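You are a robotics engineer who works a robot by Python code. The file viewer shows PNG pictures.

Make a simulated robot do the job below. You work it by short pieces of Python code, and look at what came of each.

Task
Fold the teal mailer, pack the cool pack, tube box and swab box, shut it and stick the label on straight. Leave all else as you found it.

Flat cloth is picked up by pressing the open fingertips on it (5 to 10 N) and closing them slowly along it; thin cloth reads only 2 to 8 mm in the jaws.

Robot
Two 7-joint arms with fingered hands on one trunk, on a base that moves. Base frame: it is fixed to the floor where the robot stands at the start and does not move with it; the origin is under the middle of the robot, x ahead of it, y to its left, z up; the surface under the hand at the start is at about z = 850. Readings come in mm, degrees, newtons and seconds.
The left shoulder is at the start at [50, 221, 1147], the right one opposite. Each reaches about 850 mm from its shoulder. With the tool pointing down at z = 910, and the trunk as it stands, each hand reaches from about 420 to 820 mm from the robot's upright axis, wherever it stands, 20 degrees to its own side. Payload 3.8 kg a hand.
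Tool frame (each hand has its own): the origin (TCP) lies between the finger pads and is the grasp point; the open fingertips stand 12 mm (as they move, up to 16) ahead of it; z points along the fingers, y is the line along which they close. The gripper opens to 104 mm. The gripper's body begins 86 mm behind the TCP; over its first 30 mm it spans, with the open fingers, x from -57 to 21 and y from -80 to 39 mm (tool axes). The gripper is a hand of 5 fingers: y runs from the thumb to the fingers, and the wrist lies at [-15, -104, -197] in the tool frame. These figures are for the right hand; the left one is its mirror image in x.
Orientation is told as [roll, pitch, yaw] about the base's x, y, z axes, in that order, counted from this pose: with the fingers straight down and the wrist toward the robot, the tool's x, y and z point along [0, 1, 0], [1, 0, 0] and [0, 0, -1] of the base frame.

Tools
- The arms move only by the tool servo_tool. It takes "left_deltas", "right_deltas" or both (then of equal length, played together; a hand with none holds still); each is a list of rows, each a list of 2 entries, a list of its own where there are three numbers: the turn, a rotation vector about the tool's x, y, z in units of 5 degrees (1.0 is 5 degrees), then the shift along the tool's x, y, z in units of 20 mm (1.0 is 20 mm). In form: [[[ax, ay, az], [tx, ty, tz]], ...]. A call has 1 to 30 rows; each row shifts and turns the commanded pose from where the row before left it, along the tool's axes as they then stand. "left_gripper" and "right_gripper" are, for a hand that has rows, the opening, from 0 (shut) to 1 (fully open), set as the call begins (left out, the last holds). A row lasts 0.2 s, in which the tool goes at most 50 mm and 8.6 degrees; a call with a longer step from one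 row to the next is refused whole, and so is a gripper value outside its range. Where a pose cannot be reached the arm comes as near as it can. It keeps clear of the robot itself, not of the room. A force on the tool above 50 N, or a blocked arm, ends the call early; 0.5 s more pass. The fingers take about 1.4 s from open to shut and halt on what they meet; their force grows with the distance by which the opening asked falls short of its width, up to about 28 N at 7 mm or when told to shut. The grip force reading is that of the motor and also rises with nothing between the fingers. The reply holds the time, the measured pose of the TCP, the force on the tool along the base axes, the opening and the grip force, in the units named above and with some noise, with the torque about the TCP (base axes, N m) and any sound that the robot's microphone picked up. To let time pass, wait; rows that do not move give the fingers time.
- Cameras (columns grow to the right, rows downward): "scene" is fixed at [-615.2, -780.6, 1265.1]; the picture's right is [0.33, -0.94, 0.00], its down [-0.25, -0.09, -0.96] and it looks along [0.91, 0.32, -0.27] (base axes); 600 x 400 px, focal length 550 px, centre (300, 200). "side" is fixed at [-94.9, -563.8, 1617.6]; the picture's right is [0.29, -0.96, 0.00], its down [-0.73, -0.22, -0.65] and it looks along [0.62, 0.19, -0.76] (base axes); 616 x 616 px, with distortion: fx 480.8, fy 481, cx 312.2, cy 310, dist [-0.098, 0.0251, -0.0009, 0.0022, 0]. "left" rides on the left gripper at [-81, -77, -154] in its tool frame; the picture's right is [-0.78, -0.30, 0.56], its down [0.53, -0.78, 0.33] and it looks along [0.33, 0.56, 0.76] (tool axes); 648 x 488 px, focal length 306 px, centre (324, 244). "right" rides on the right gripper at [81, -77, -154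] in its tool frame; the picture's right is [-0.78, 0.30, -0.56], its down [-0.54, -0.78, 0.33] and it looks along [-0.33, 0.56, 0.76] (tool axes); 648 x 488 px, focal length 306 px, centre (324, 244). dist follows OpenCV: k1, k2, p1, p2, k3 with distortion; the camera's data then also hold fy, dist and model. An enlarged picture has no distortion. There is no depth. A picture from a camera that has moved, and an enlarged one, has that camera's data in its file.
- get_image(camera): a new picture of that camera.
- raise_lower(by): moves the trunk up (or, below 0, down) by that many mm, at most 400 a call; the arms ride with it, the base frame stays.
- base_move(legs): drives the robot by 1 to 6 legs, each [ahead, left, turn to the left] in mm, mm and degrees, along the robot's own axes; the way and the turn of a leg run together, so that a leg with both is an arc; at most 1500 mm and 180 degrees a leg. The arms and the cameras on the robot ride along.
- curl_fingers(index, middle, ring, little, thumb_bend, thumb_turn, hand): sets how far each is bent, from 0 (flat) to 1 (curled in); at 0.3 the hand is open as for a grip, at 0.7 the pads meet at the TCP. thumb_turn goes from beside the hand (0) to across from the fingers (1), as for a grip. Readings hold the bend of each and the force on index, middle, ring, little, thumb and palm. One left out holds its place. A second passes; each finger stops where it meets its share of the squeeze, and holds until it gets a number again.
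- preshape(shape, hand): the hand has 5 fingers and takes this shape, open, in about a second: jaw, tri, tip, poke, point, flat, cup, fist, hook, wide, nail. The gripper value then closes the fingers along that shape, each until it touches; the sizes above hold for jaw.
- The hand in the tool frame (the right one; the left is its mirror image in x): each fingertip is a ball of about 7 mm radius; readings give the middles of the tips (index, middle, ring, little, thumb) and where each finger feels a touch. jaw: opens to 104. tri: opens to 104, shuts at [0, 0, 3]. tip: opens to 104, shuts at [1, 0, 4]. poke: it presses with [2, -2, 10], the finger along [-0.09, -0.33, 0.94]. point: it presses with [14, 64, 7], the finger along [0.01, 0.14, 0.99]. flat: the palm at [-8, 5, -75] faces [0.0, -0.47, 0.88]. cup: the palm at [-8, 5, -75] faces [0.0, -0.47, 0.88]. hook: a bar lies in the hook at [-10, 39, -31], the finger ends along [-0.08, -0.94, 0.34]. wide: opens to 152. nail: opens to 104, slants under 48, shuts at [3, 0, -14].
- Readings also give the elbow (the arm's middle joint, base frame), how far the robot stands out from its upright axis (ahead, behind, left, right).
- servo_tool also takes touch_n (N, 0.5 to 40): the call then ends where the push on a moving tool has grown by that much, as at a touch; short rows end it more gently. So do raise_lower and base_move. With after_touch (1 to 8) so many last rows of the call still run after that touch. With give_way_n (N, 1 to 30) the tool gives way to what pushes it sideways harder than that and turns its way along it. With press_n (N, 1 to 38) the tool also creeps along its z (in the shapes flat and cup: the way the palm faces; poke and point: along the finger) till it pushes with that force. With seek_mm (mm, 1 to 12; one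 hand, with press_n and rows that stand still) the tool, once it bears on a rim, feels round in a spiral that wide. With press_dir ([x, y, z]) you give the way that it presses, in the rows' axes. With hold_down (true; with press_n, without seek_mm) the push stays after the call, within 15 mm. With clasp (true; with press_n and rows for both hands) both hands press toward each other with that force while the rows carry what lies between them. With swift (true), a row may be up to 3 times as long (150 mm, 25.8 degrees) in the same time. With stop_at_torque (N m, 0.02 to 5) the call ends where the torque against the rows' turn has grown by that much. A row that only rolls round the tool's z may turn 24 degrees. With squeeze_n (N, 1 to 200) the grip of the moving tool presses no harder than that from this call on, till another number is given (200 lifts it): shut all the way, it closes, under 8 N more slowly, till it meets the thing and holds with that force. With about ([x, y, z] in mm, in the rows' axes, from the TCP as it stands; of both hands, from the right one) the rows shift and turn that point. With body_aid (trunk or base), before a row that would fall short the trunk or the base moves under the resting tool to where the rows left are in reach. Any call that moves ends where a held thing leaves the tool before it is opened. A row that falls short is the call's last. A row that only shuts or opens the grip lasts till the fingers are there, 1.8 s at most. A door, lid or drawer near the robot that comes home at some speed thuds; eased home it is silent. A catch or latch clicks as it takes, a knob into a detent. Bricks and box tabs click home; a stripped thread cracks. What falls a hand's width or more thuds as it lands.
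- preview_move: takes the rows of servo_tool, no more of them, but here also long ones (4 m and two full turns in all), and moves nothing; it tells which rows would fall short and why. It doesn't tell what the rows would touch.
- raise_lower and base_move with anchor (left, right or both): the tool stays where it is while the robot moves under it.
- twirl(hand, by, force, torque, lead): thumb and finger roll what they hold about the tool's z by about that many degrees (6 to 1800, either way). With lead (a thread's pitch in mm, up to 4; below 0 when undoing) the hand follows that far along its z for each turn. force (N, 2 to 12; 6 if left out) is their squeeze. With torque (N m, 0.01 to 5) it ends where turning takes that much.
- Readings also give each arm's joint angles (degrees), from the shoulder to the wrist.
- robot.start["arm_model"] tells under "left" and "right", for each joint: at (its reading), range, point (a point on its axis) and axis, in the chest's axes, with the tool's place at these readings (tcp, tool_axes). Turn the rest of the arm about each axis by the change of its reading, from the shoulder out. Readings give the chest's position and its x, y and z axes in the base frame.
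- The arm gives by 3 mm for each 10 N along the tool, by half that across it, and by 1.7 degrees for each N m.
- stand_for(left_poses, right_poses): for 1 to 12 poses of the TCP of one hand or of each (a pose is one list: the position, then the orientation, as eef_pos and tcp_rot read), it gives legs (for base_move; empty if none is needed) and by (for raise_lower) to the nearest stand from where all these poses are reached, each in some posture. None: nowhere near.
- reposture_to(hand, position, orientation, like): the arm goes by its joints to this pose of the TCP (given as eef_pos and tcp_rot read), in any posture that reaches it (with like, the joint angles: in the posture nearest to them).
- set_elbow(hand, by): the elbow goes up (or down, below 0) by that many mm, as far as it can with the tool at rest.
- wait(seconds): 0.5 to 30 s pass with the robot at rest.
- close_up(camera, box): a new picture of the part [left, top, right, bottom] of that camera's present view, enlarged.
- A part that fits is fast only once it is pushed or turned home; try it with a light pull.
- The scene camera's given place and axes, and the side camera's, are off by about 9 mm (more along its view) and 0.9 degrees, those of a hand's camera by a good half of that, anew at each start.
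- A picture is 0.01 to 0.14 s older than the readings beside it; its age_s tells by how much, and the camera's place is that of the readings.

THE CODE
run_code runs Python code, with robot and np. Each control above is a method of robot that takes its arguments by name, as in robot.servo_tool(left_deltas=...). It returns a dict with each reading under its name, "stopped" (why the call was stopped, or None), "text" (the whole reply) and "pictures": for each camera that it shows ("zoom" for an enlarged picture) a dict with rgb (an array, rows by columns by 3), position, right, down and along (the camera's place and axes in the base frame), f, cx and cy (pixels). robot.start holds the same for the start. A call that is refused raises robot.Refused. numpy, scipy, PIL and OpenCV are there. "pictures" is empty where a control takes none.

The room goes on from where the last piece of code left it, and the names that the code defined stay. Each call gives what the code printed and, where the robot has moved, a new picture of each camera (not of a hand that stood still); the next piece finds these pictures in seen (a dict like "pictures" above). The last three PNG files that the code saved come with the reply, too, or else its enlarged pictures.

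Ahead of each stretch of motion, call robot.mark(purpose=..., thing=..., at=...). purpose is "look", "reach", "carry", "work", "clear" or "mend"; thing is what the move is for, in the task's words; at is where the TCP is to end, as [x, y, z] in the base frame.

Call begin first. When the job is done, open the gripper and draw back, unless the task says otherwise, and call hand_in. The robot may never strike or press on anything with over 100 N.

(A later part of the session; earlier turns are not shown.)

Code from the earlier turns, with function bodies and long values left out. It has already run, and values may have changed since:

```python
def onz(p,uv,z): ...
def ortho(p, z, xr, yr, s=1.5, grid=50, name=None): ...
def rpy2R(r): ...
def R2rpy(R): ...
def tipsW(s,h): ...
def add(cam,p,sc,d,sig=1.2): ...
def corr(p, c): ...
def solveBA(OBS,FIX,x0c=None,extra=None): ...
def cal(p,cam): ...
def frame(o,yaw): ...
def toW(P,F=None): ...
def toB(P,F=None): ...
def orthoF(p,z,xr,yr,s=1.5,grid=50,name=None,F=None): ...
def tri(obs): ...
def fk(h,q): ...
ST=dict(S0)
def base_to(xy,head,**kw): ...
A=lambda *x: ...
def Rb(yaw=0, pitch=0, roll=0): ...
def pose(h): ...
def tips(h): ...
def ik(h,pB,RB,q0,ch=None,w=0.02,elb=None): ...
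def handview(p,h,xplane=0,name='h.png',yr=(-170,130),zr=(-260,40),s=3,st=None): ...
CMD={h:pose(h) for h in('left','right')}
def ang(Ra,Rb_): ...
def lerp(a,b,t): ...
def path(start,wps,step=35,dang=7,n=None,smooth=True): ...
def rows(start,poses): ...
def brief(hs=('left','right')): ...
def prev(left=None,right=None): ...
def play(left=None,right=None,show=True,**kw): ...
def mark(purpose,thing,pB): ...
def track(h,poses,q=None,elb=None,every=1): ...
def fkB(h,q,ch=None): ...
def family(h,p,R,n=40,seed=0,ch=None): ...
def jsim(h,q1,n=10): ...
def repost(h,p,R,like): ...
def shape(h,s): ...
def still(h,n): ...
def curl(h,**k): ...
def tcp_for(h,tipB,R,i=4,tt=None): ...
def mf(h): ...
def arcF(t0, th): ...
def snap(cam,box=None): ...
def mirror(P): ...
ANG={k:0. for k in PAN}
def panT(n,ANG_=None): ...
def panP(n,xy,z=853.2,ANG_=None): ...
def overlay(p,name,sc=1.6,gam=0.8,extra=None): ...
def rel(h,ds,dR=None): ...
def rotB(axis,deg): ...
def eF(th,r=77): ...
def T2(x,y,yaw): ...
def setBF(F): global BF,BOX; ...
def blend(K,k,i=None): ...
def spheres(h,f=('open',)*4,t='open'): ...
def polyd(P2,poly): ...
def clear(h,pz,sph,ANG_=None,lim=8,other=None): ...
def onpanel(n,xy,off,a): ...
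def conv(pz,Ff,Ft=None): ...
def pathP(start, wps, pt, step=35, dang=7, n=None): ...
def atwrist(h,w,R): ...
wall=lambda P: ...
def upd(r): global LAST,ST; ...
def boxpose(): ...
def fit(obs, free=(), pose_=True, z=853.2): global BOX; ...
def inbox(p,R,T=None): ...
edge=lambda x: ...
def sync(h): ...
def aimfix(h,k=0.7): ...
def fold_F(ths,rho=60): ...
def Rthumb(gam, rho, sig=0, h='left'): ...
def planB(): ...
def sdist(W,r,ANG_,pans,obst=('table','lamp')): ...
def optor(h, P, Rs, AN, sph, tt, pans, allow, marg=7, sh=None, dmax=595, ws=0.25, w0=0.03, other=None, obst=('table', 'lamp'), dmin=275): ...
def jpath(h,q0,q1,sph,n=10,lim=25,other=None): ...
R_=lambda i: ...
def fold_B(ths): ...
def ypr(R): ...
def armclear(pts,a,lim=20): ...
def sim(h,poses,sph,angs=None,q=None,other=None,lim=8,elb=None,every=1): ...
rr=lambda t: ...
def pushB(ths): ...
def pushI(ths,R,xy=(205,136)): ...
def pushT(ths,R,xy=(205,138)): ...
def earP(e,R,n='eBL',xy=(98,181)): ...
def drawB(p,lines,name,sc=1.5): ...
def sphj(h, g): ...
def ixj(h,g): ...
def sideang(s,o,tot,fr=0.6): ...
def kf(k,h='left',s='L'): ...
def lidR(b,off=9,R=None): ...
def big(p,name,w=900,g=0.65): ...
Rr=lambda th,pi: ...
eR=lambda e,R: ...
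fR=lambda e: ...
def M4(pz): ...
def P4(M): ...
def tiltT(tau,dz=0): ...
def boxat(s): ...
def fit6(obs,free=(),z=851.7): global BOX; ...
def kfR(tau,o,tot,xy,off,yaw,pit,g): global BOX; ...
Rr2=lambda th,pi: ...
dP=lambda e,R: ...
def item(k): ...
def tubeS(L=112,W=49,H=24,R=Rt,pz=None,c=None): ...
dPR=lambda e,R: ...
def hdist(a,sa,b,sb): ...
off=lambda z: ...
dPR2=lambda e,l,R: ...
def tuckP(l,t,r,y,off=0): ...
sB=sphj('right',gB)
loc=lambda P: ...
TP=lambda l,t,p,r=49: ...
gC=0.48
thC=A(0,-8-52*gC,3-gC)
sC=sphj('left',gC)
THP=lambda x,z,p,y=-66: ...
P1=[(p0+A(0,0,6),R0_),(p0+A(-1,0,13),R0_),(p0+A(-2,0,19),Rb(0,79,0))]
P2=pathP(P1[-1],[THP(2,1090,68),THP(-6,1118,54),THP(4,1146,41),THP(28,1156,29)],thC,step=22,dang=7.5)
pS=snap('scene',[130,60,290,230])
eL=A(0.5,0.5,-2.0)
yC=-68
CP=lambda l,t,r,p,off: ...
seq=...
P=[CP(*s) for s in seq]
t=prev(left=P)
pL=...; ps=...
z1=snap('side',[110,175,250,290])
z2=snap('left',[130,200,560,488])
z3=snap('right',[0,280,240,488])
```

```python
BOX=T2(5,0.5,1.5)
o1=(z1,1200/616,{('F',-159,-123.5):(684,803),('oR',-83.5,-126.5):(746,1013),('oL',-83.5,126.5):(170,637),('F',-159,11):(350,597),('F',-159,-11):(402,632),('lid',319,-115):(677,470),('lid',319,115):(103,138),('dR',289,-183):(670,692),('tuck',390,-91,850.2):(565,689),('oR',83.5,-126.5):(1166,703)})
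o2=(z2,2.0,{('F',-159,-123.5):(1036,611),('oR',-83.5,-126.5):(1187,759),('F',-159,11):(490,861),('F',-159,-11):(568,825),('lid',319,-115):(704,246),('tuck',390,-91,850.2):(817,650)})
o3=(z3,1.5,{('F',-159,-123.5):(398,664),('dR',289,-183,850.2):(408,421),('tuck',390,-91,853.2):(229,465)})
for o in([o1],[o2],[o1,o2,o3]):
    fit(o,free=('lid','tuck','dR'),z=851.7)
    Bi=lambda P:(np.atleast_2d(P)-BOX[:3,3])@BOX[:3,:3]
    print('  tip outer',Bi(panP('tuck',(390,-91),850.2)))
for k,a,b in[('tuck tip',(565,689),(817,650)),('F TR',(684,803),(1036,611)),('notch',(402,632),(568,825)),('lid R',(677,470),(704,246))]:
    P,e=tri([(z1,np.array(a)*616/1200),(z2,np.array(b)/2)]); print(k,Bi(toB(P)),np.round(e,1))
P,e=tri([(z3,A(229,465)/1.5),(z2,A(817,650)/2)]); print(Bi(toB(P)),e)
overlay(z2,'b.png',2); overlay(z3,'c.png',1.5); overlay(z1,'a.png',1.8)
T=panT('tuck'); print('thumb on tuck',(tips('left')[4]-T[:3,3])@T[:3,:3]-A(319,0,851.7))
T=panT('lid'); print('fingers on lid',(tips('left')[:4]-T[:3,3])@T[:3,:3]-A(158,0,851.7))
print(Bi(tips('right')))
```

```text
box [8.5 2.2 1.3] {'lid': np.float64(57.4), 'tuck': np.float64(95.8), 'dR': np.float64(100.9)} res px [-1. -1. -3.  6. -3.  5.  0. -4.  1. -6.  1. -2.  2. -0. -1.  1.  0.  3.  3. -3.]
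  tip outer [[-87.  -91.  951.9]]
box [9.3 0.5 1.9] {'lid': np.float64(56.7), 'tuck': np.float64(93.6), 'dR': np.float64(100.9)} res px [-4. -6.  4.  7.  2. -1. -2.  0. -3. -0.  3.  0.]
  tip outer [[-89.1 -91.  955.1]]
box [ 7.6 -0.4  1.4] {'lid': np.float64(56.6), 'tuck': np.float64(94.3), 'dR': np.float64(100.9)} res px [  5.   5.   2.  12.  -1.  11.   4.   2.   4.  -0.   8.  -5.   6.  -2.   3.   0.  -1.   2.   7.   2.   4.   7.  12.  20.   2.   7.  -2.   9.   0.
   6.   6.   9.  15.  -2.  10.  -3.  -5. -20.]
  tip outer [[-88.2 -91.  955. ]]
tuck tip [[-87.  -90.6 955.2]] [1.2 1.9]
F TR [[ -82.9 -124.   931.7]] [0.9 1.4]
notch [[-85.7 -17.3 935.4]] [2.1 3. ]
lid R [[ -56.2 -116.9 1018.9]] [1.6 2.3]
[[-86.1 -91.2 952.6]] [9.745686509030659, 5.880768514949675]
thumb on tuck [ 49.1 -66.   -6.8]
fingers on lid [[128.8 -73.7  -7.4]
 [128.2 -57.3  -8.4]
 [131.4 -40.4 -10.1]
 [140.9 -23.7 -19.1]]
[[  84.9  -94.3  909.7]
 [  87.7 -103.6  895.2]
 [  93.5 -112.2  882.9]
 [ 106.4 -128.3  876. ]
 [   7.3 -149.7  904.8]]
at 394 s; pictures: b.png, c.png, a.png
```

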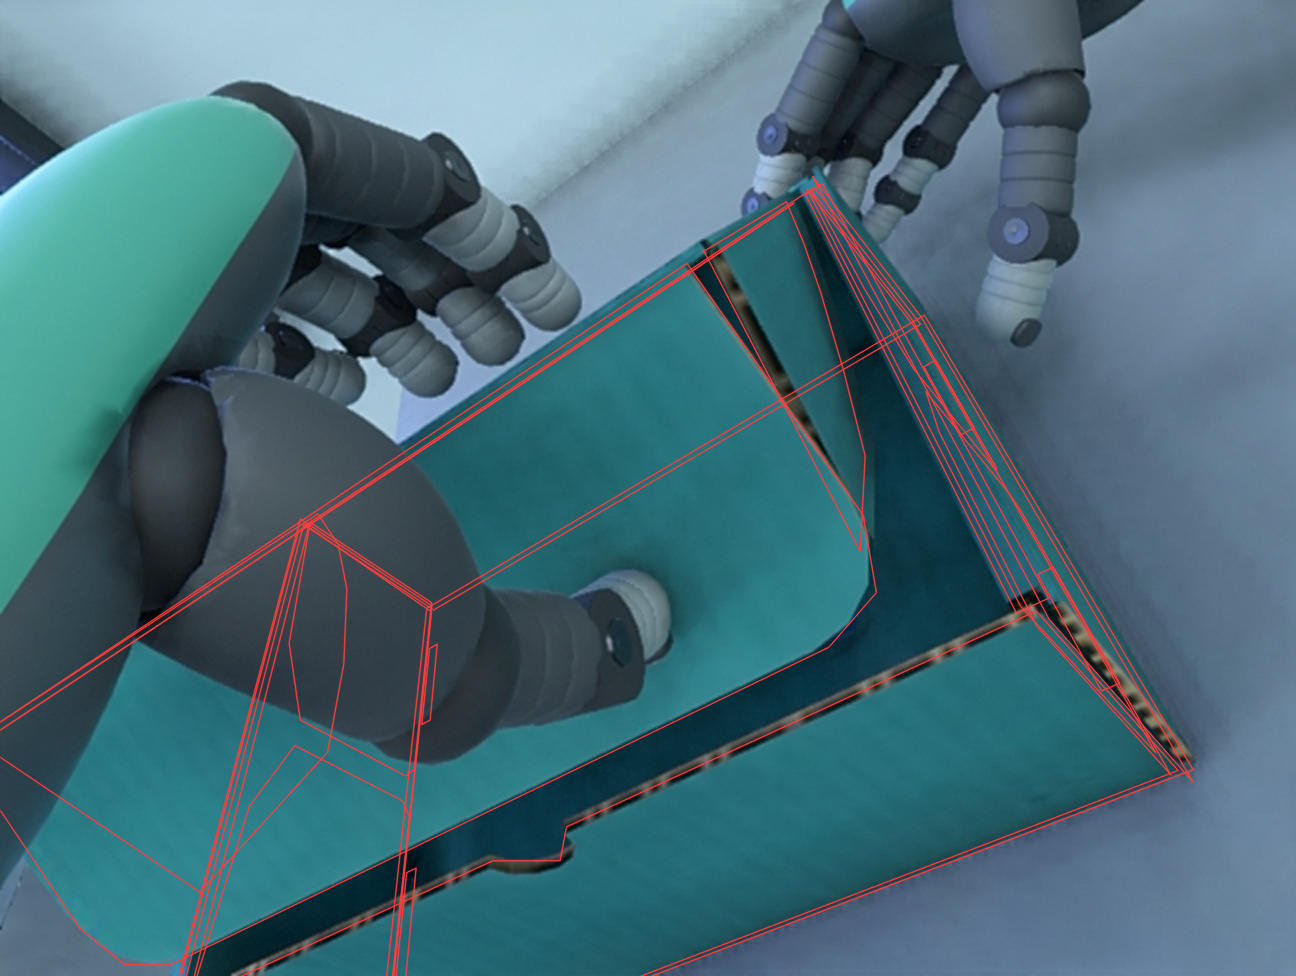

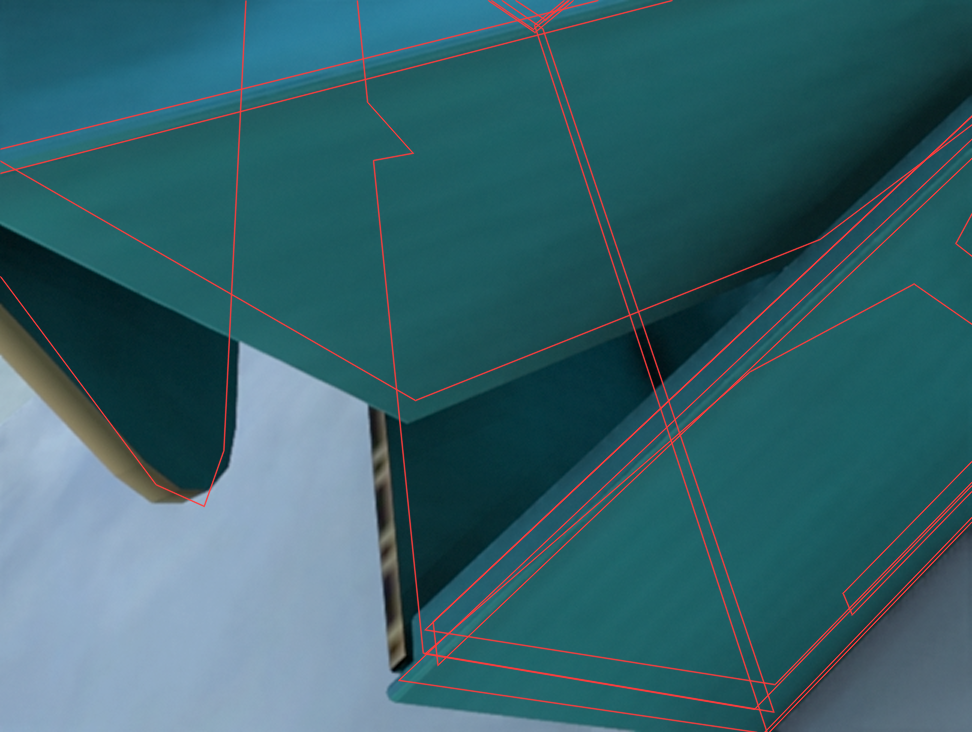

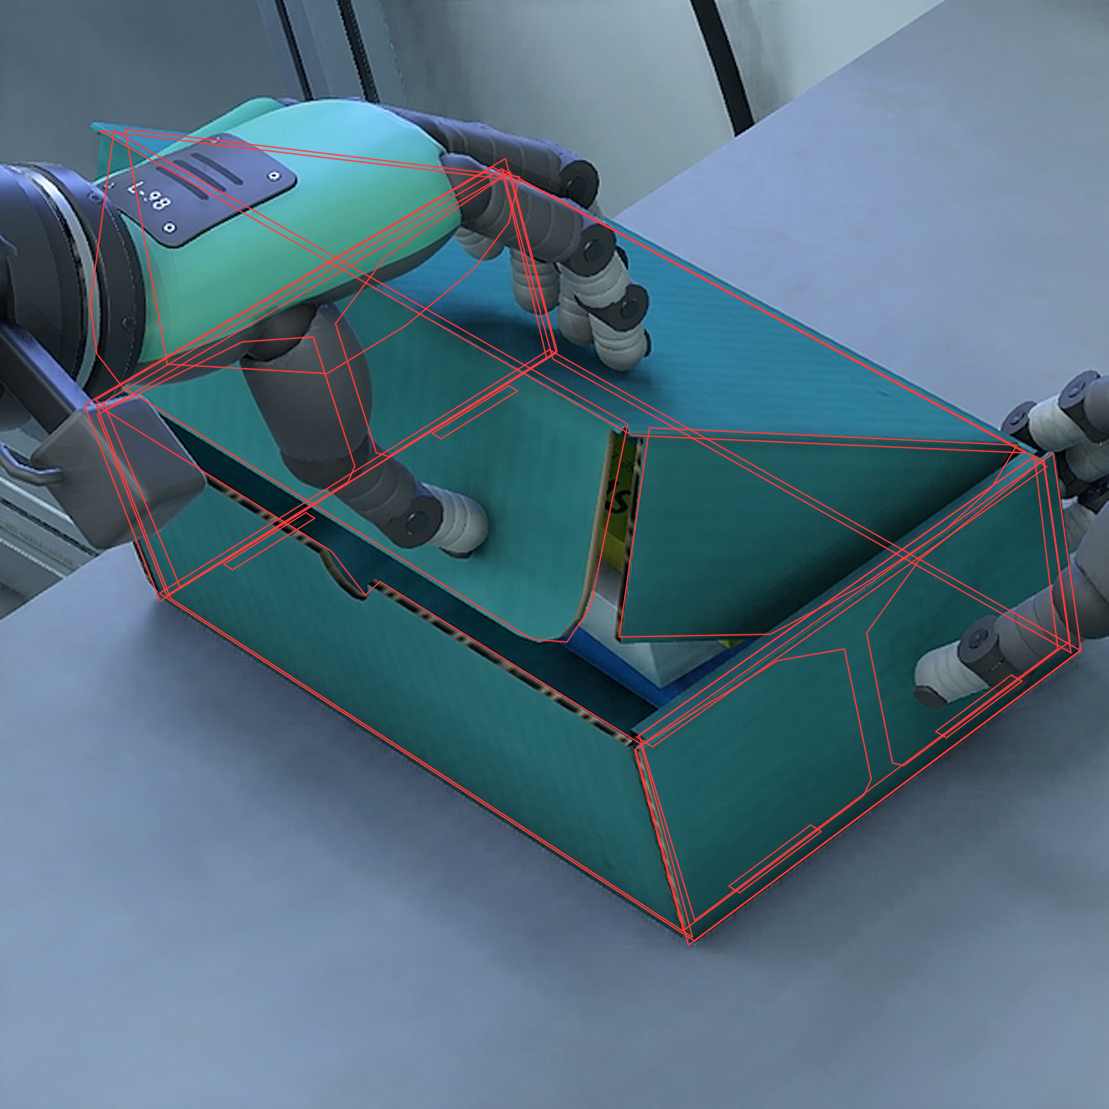

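```python
BOX=T2(8.3,0.3,1.4); ANG.update(lid=56.8,tuck=94.5,dR=100.5)
eL=pose('left')[0]-CMD['left'][0]; thM=np.array(ST['left_fingertips'][4]); ixM=np.array(ST['left_fingertips'][0]); print(eL,thM,ixM)
def CQ(l,t,r,off,foff=7.0,y=-66):
    tp=tuckP(l,t,r,y,off); T=panT('lid',{**ANG,'lid':l})
    best=min(np.arange(10,50,0.25),key=lambda p:abs(((tp+Rb(0,p,0)@(ixM-thM)-T[:3,3])@T[:3,:3])[2]-851.7+foff))
    R=Rb(0,best,0); return (tp-R@thM-eL,R)
seq=[(58,99,48.5,6.5),(59.5,103,48,6),(61,106.5,47,5.5)]
P=[CQ(*s) for s in seq]
print([(p.round(1),ypr(R).round(1)) for p,R in [CMD['left']]+P])
r=play(left=P); brief(('right',))
ANG.update(lid=61,tuck=106)
z1=snap('side',[110,175,250,290]); overlay(z1,'a.png',1.8,0.6)
z2=snap('left',[130,200,560,488]); big(z2,'b.png',1296,0.6)
z3=snap('right',[0,280,240,488]); big(z3,'c.png',972,0.6)
```

```text
[-0.7  0.2 -2.7] [ -0.2 -34.8   3.4] [-6.1 32.3  4.6]
[(array([-42.4, -68.5, 997.6]), array([ 0., 26.,  0.])), (array([-38.9, -67.6, 991.6]), array([ 0. , 25.5,  0. ])), (array([-36.4, -67.5, 986.3]), array([ 0. , 25.8,  0. ])), (array([-33.7, -67.5, 981.7]), array([ 0. , 25.2,  0. ]))]
left p [-35.2 -66.5 977.9] ypr [ 0.2 25.  -0.2] err [-1.4  1.  -3.8] 0.3 F [-4.6 -1.   2.9] w 51.1 ff [0.2, 0.0, 0.0, 0.0, 5.0, 0.0]
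   q [130.1, 35.7, -88.0, 127.0, 50.4, -96.6, 92.6] elbow [-201.7  280.2 1093.7]
  > left_touch: [-, -, -, -, [0.3, -28.9, 6.4]]
  > right_touch: [[7.6, 43.1, 6.3], -, -, -, -]
  > left joints allow a turn about the tool's z of: [250.0, -90.0]
right p [  58.6 -124.8  906.3] ypr [34.4 -0.1 59.7] err [-0.1  0.4  1.9] 0.7 F [ 4.3  0.4 -1.8] w 77.7 ff [4.3, 0.1, 0.0, 0.0, 0.0, 0.0]
   q [99.9, 30.7, -75.0, 61.1, 138.8, -64.8, -0.9] elbow [-240.2 -436.8  966.8]
  > left_touch: [-, -, -, -, [0.3, -28.9, 6.4]]
  > right_touch: [[7.6, 43.1, 6.3], -, -, -, -]
  > left joints allow a turn about the tool's z of: [250.0, -90.0]
at 395 s; pictures: scene, left, side, a.png, b.png, c.png
```

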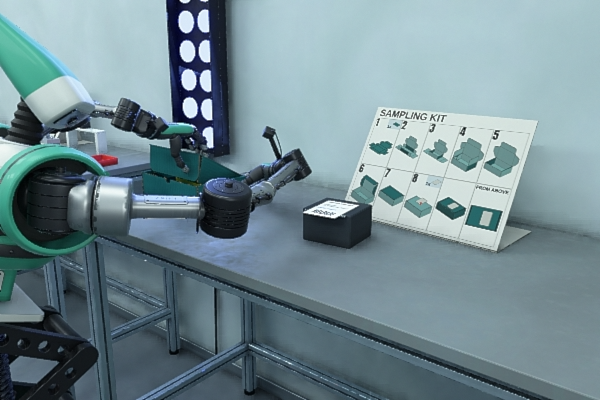

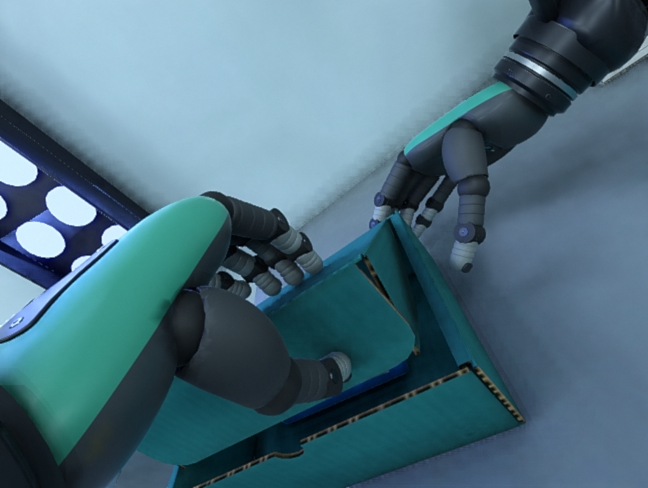

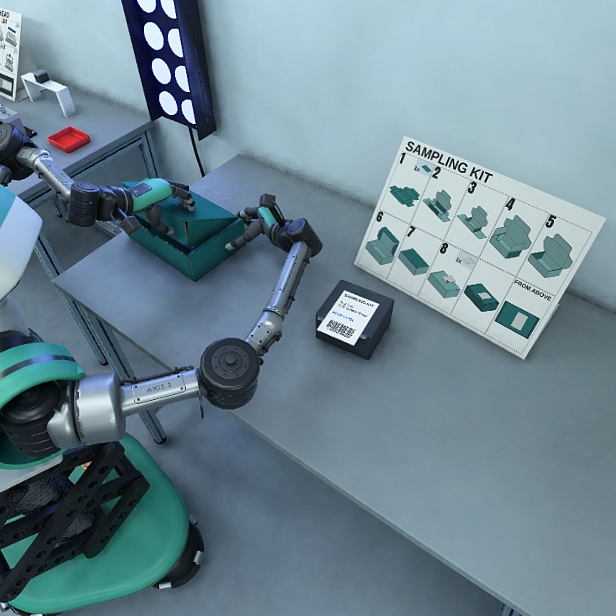

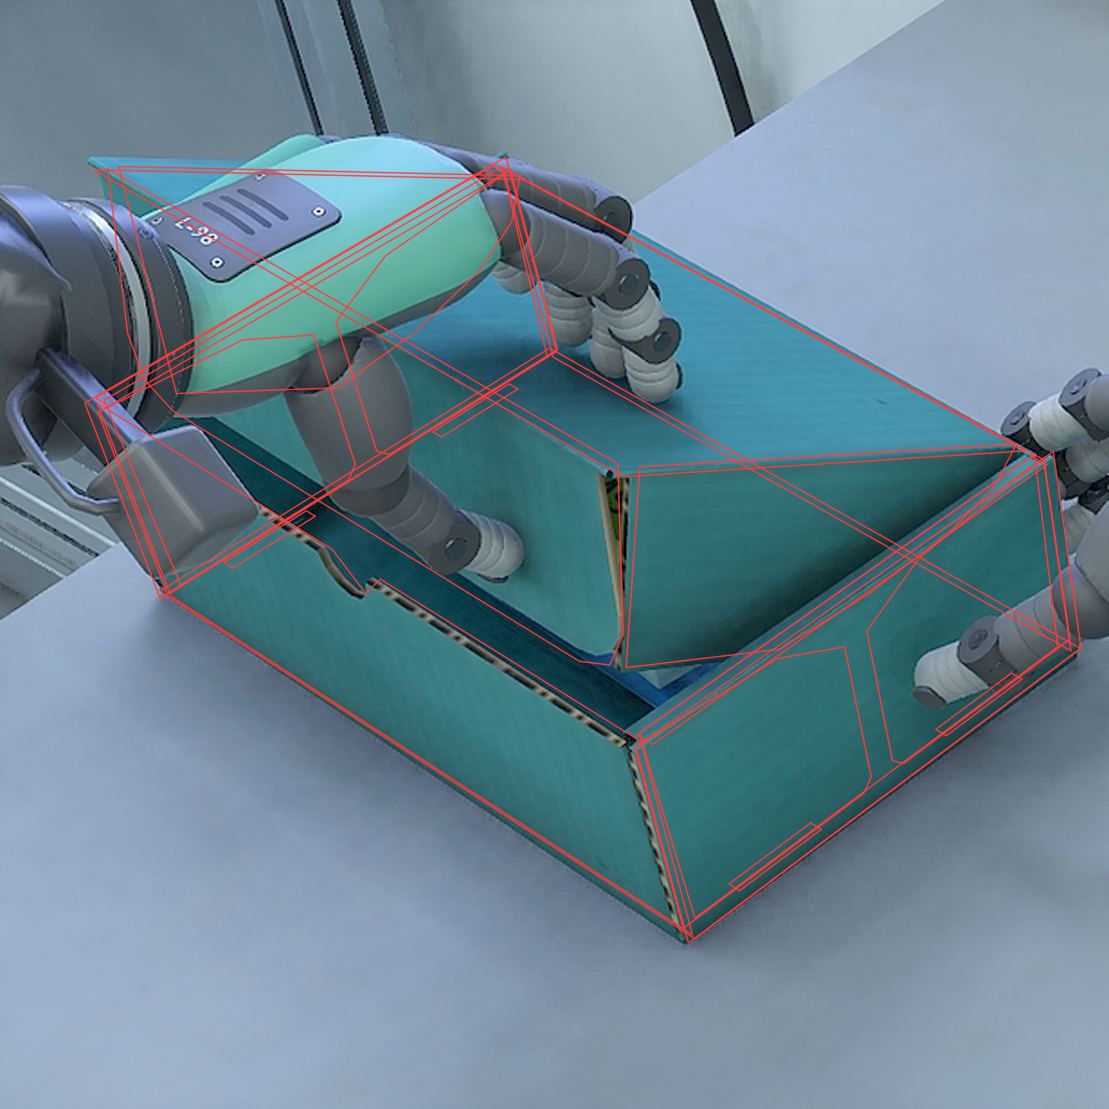

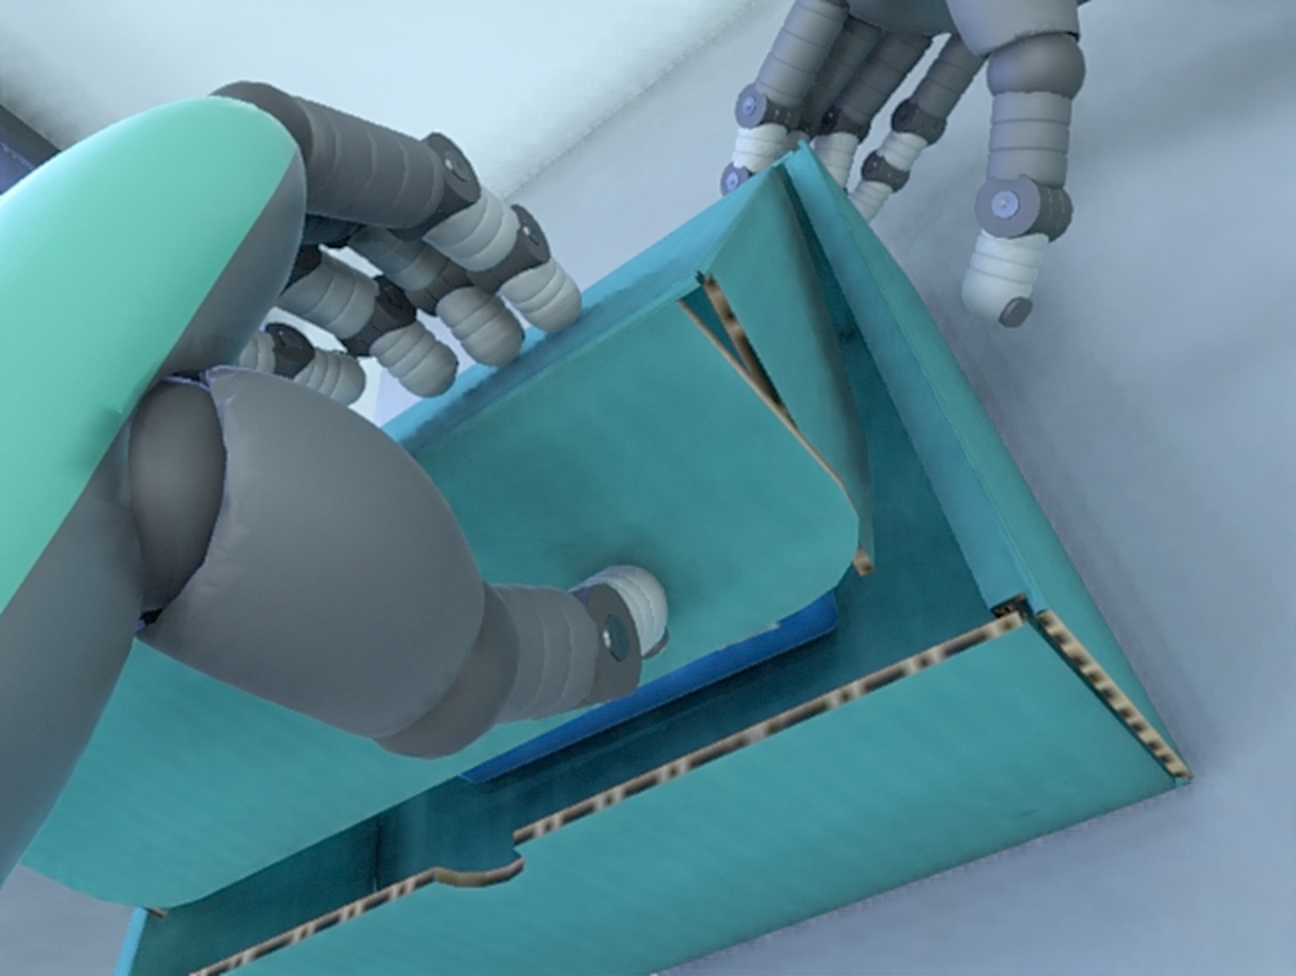

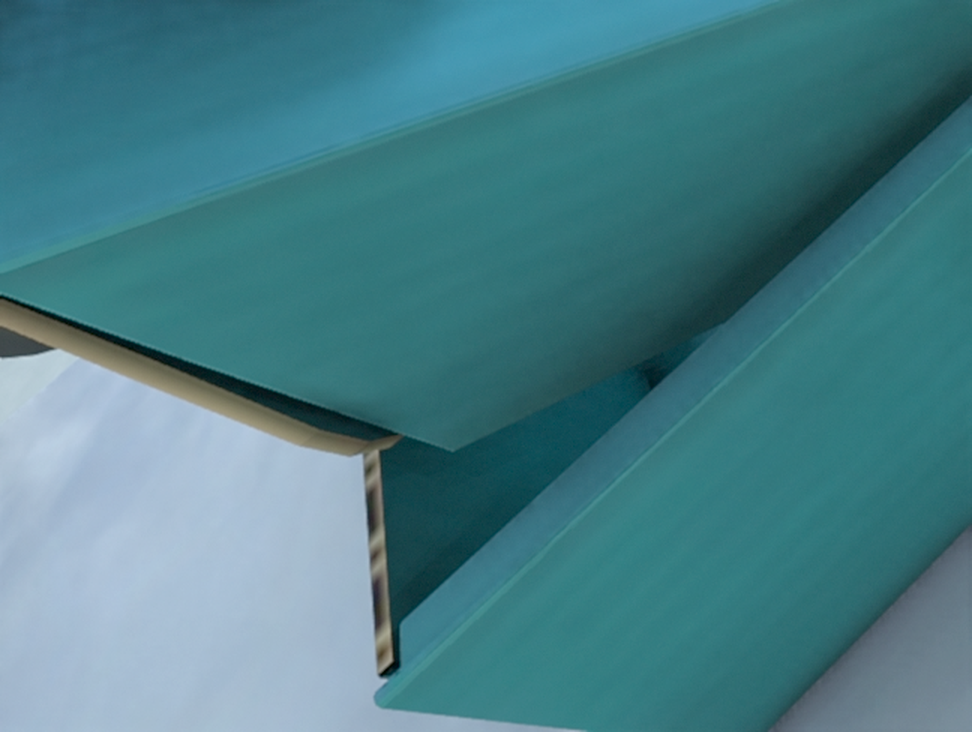

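```python
o1=(z1,1.8,{('F',-159,-123.5):(628,744),('oR',-83.5,-126.5):(685,940),('F',-159,11):(320,553),('F',-159,-11):(368,585),('lid',319,-115):(610,473),('lid',319,115):(93,163),('dR',289,-183):(621,669),('tuck',390,-91,850.2):(573,648)})
o2=(z2,2.0,{('F',-159,-123.5):(1018,619),('oR',-83.5,-126.5):(1185,776),('F',-159,11):(436,873),('F',-159,-11):(516,837),('lid',319,-115):(701,279),('dR',289,-183):(866,570),('tuck',390,-91,850.2):(806,606),('tuck',390,91,850.2):(205,898)})
for o in([o1],[o2],[o1,o2]):
    fit(o,free=('lid','tuck','dR'),z=851.7)
    print('  tip outer',Bi(panP('tuck',(390,-91),850.2)))
T=panT('tuck'); print('thumb on tuck',(tips('left')[4]-T[:3,3])@T[:3,:3]-A(319,0,851.7))
T=panT('lid'); print('fingers on lid',(tips('left')[:4]-T[:3,3])@T[:3,:3]-A(158,0,851.7))
print(Bi(tips('left')))
```

```text
box [7.2 1.9 1.1] {'lid': np.float64(60.9), 'tuck': np.float64(110.9), 'dR': np.float64(100.3)} res px [-1. -0. -3.  5.  0. -3.  0. -5.  4. -3. -4. -2. -1.  1.  3.  6.]
  tip outer [[-70.3 -91.  936.1]]
box [8.8 2.  0.9] {'lid': np.float64(61.4), 'tuck': np.float64(113.5), 'dR': np.float64(100.8)} res px [-2. -6.  4.  7.  1. -3. -2. -1. -3.  4.  0.  2.  6. -5. -7.  1.]
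  tip outer [[-67.2 -91.  934.3]]
box [8.5 2.  0.9] {'lid': np.float64(61.2), 'tuck': np.float64(113.0), 'dR': np.float64(100.7)} res px [ -0.  -2.  -2.   3.   3.  -6.   3.  -7.   4.  -2.   0.  -1.   0.   0.  13.   3.  -1.  -4.   4.   9.   1.  -1.  -2.   0.  -4.   4.   0.   2.   6.
  -2. -10.   4.]
  tip outer [[-67.7 -91.  934.7]]
thumb on tuck [ 45.8 -68.1 -10.2]
fingers on lid [[112.4 -74.3  -6.3]
 [112.  -57.9  -7.1]
 [115.3 -41.   -9. ]
 [124.2 -24.3 -18.7]]
[[ -13.5  -74.3  987.4]
 [ -12.7  -57.9  987.8]
 [ -14.7  -41.   991.1]
 [ -17.8  -24.3 1003.9]
 [ -73.8  -68.1  960.7]]
at 395 s; pictures: none, as the robot has not moved
```

```python
BOX=T2(8.0,1.2,1.0); ANG.update(lid=61,tuck=112)
eL=pose('left')[0]-CMD['left'][0]; eL=A(-0.8,0.6,-3.2)
def LP(l,s,p,off=6.0,y=-73):
    R=Rb(0,p,0); return (onpanel('lid',(158+s,y),off,{'lid':l})-R@ixM-eL,R)
seq=[(63.5,112,25),(66,112.5,24),(69.5,114,23),(74,118,22),(79,121,21),(83,123,20),(86,124,20)]
P=[LP(*s) for s in seq]
for s,z in zip(seq,P):
    th=Bi(z[0]+eL+z[1]@thM)[0]; cr=A(82-161*np.sin(np.radians(s[0])),928+161*np.cos(np.radians(s[0]))); v=th[[0,2]]-cr
    a=np.degrees(np.arctan2(-v[0],v[1]))%360+np.degrees(np.arcsin(10/np.linalg.norm(v)))
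    print(s,z[0].round(1),'thumb',th.round(1),'tuck by thumb',round(a-s[0],1))
t=prev(left=P); print(t[:60])
mark('work','lid',P[-1][0]+A(0,0,-8))
r=play(left=P); brief(('right',))
ANG.update(lid=86,tuck=94)
z1=snap('side',[110,175,250,290]); overlay(z1,'a.png',1.8,0.6)
z2=snap('left',[130,200,560,488]); big(z2,'b.png',1296,0.6)
```

```text
(63.5, 112, 25) [-36.7 -66.6 976.8] thumb [-76.8 -66.  955.8] tuck by thumb 110.5
(66, 112.5, 24) [-39.6 -66.6 973.2] thumb [-80.  -66.  952.7] tuck by thumb 107.2
(69.5, 114, 23) [-44.1 -66.7 968.1] thumb [-84.8 -66.  948.1] tuck by thumb 101.3
(74, 118, 22) [-51.4 -66.8 961.4] thumb [-92.3 -66.  942. ] tuck by thumb 89.3
(79, 121, 21) [-57.4 -66.9 952.6] thumb [-98.6 -66.  933.8] tuck by thumb 76.2
(83, 123, 20) [-61.2 -67.  945.1] thumb [-102.7  -66.   926.8] tuck by thumb 64.8
(86, 124, 20) [-63.1 -67.  938.8] thumb [-104.6  -66.   920.5] tuck by thumb 57.9
every row is in reach
left fingertips at the last pose, as n
left p [-65.6 -66.8 943. ] ypr [ 0.1 20.3 -0.3] err [-2.5  0.2  4.2] 0.4 F [-2.9  1.2 17.9] w 45.2 ff [2.2, 2.2, 0.0, 0.0, 17.8, 0.1]
   q [127.6, 35.4, -88.6, 130.7, 53.1, -98.3, 96.6] elbow [-198.4  277.3 1083.7]
  > left_touch: [[-9.4, 31.2, 11.7], [13.3, 32.1, 12.4], -, -, [0.7, -20.5, 8.1]]
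  > left joints allow a turn about the tool's z of: [250.0, -80.0]
right p [  55.1 -123.4  905.5] ypr [34.7  0.1 59.7] err [-3.6  1.7  1.1] 0.4 F [-0.2 -0.4 -0.1] w 76.5 ff [0.0, 0.1, 0.0, 0.0, 0.0, 0.0]
   q [99.6, 30.6, -75.0, 61.0, 139.0, -65.0, -1.2] elbow [-240.2 -436.8  966.8]
  > left_touch: [[-9.4, 31.2, 11.7], [13.3, 32.1, 12.4], -, -, [0.7, -20.5, 8.1]]
  > left joints allow a turn about the tool's z of: [250.0, -80.0]
at 396 s; pictures: scene, left, side, a.png, b.png
```

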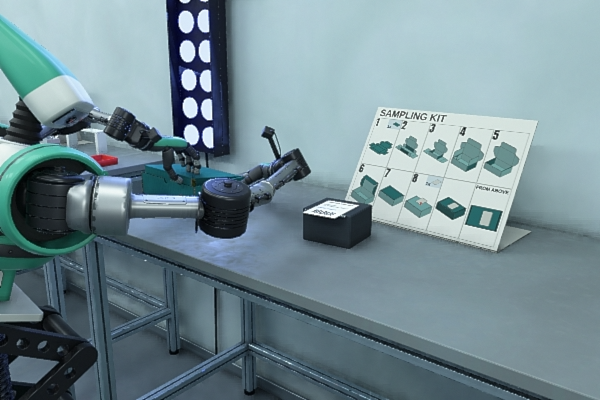

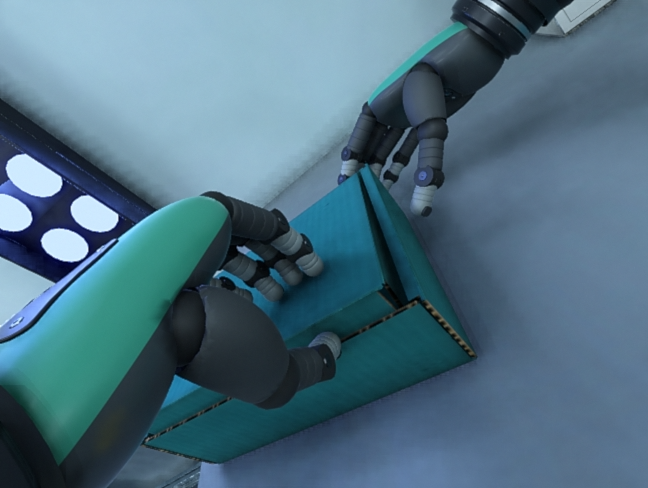

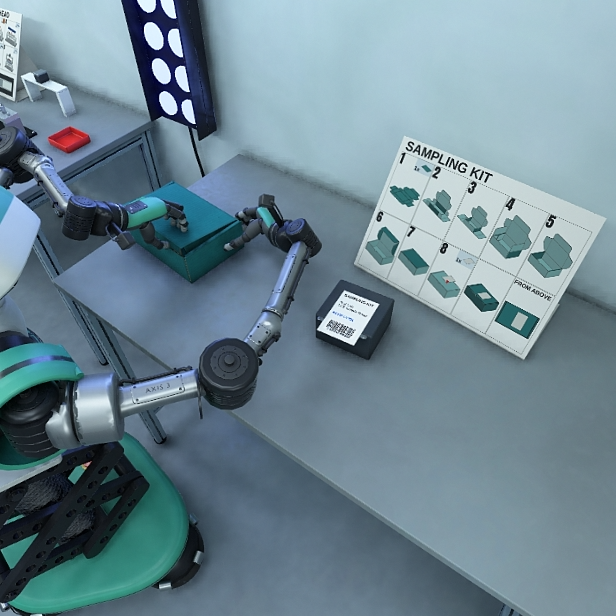

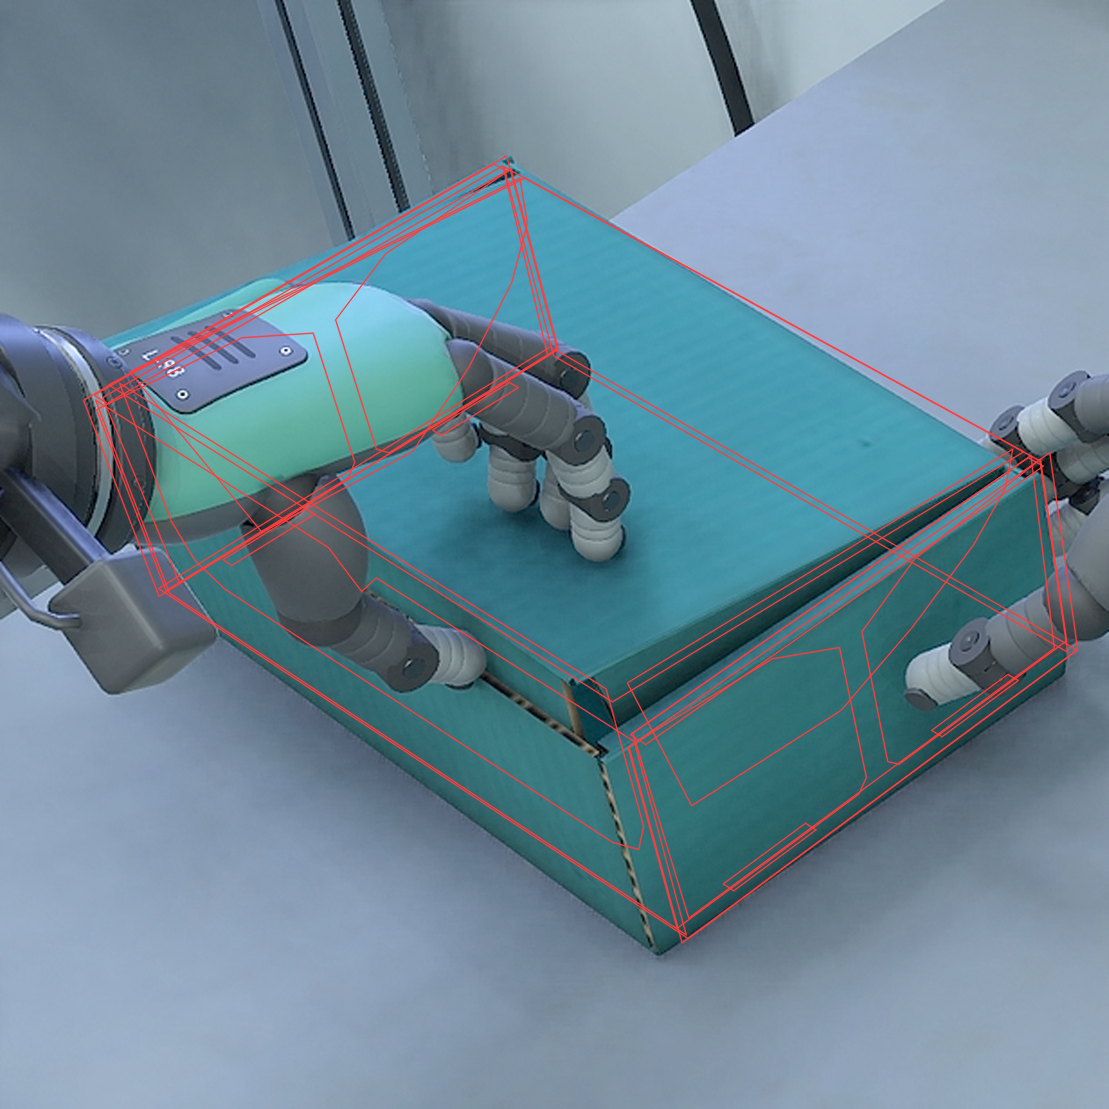

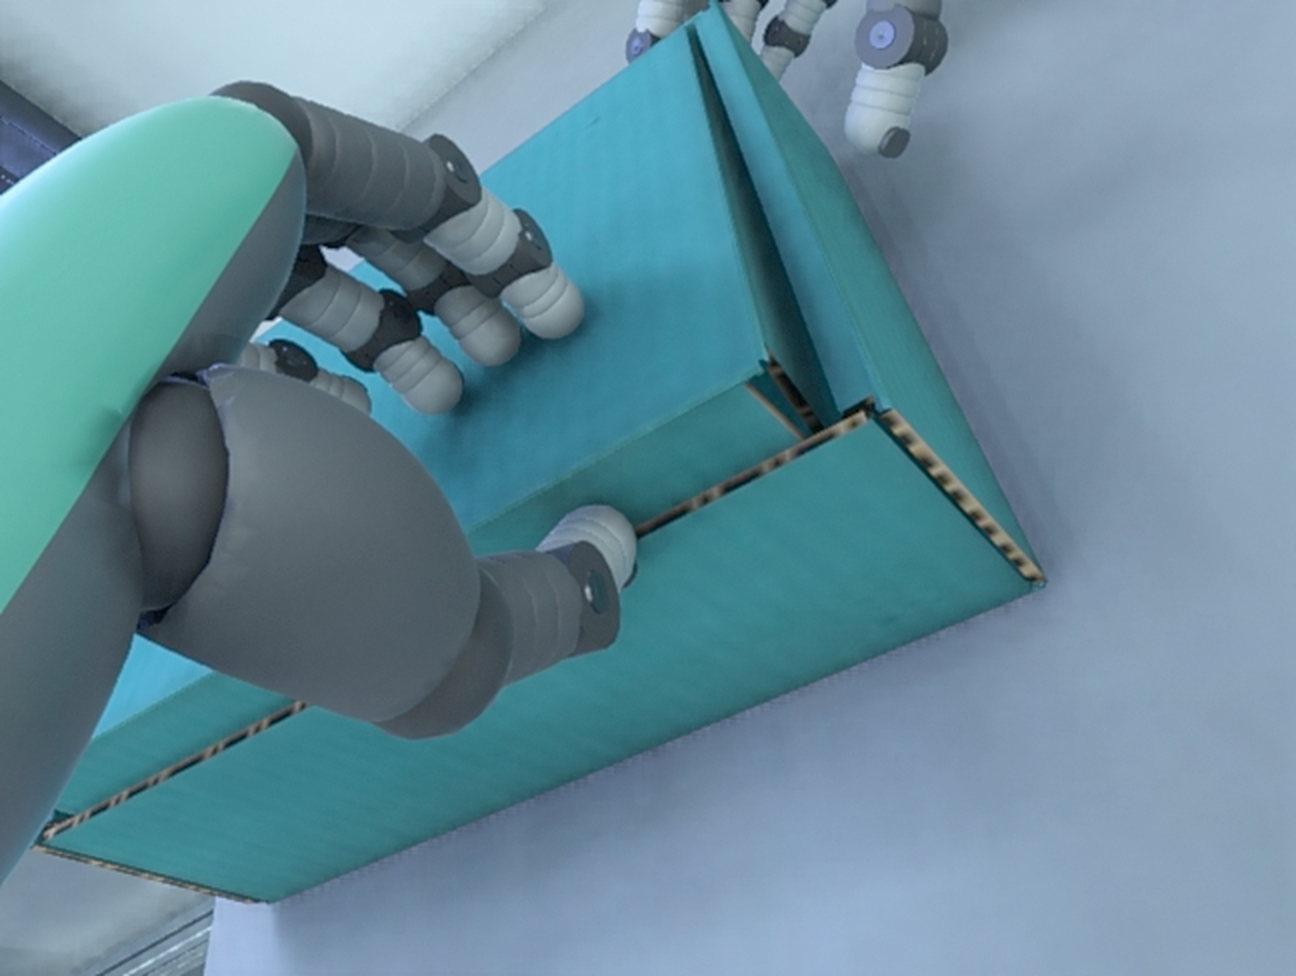

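```python
mark('mend','lid',CMD['left'][0]+A(-6,0,6))
ix0=CMD['left'][0]+CMD['left'][1]@ixM
P=[(ix0+A(-1,0,2)-Rb(0,14,0)@ixM,Rb(0,14,0)),(ix0+A(-2,0,3)-Rb(0,8,0)@ixM,Rb(0,8,0))]
r=play(left=P)
print(tips('left'))
z1=snap('side',[110,175,250,290]); big(z1,'a.png',1200,0.6)
z2=snap('left',[130,130,560,488]); big(z2,'b.png',1296,0.6)
```

```text
left p [-65.  -66.8 944.4] ypr [ 0.1  7.8 -0.1] err [ 0.8  0.2 -4.2] 0.2 F [ 0.5  0.  -0.2] w 47.2 ff [0.0, 0.0, 0.0, 0.1, 0.0, 0.1]
   q [126.4, 35.3, -83.6, 123.1, 66.2, -97.4, 89.5] elbow [-197.1  276.1 1084. ]
  > left joints allow a turn about the tool's z of: [230.0, -120.0]
[[-34.3 -72.9 944.2]
 [-33.3 -55.2 944.6]
 [-33.  -39.  949. ]
 [-34.1 -22.8 961.3]
 [-96.7 -66.6 937.4]]
at 397 s; pictures: scene, left, side, a.png, b.png
```

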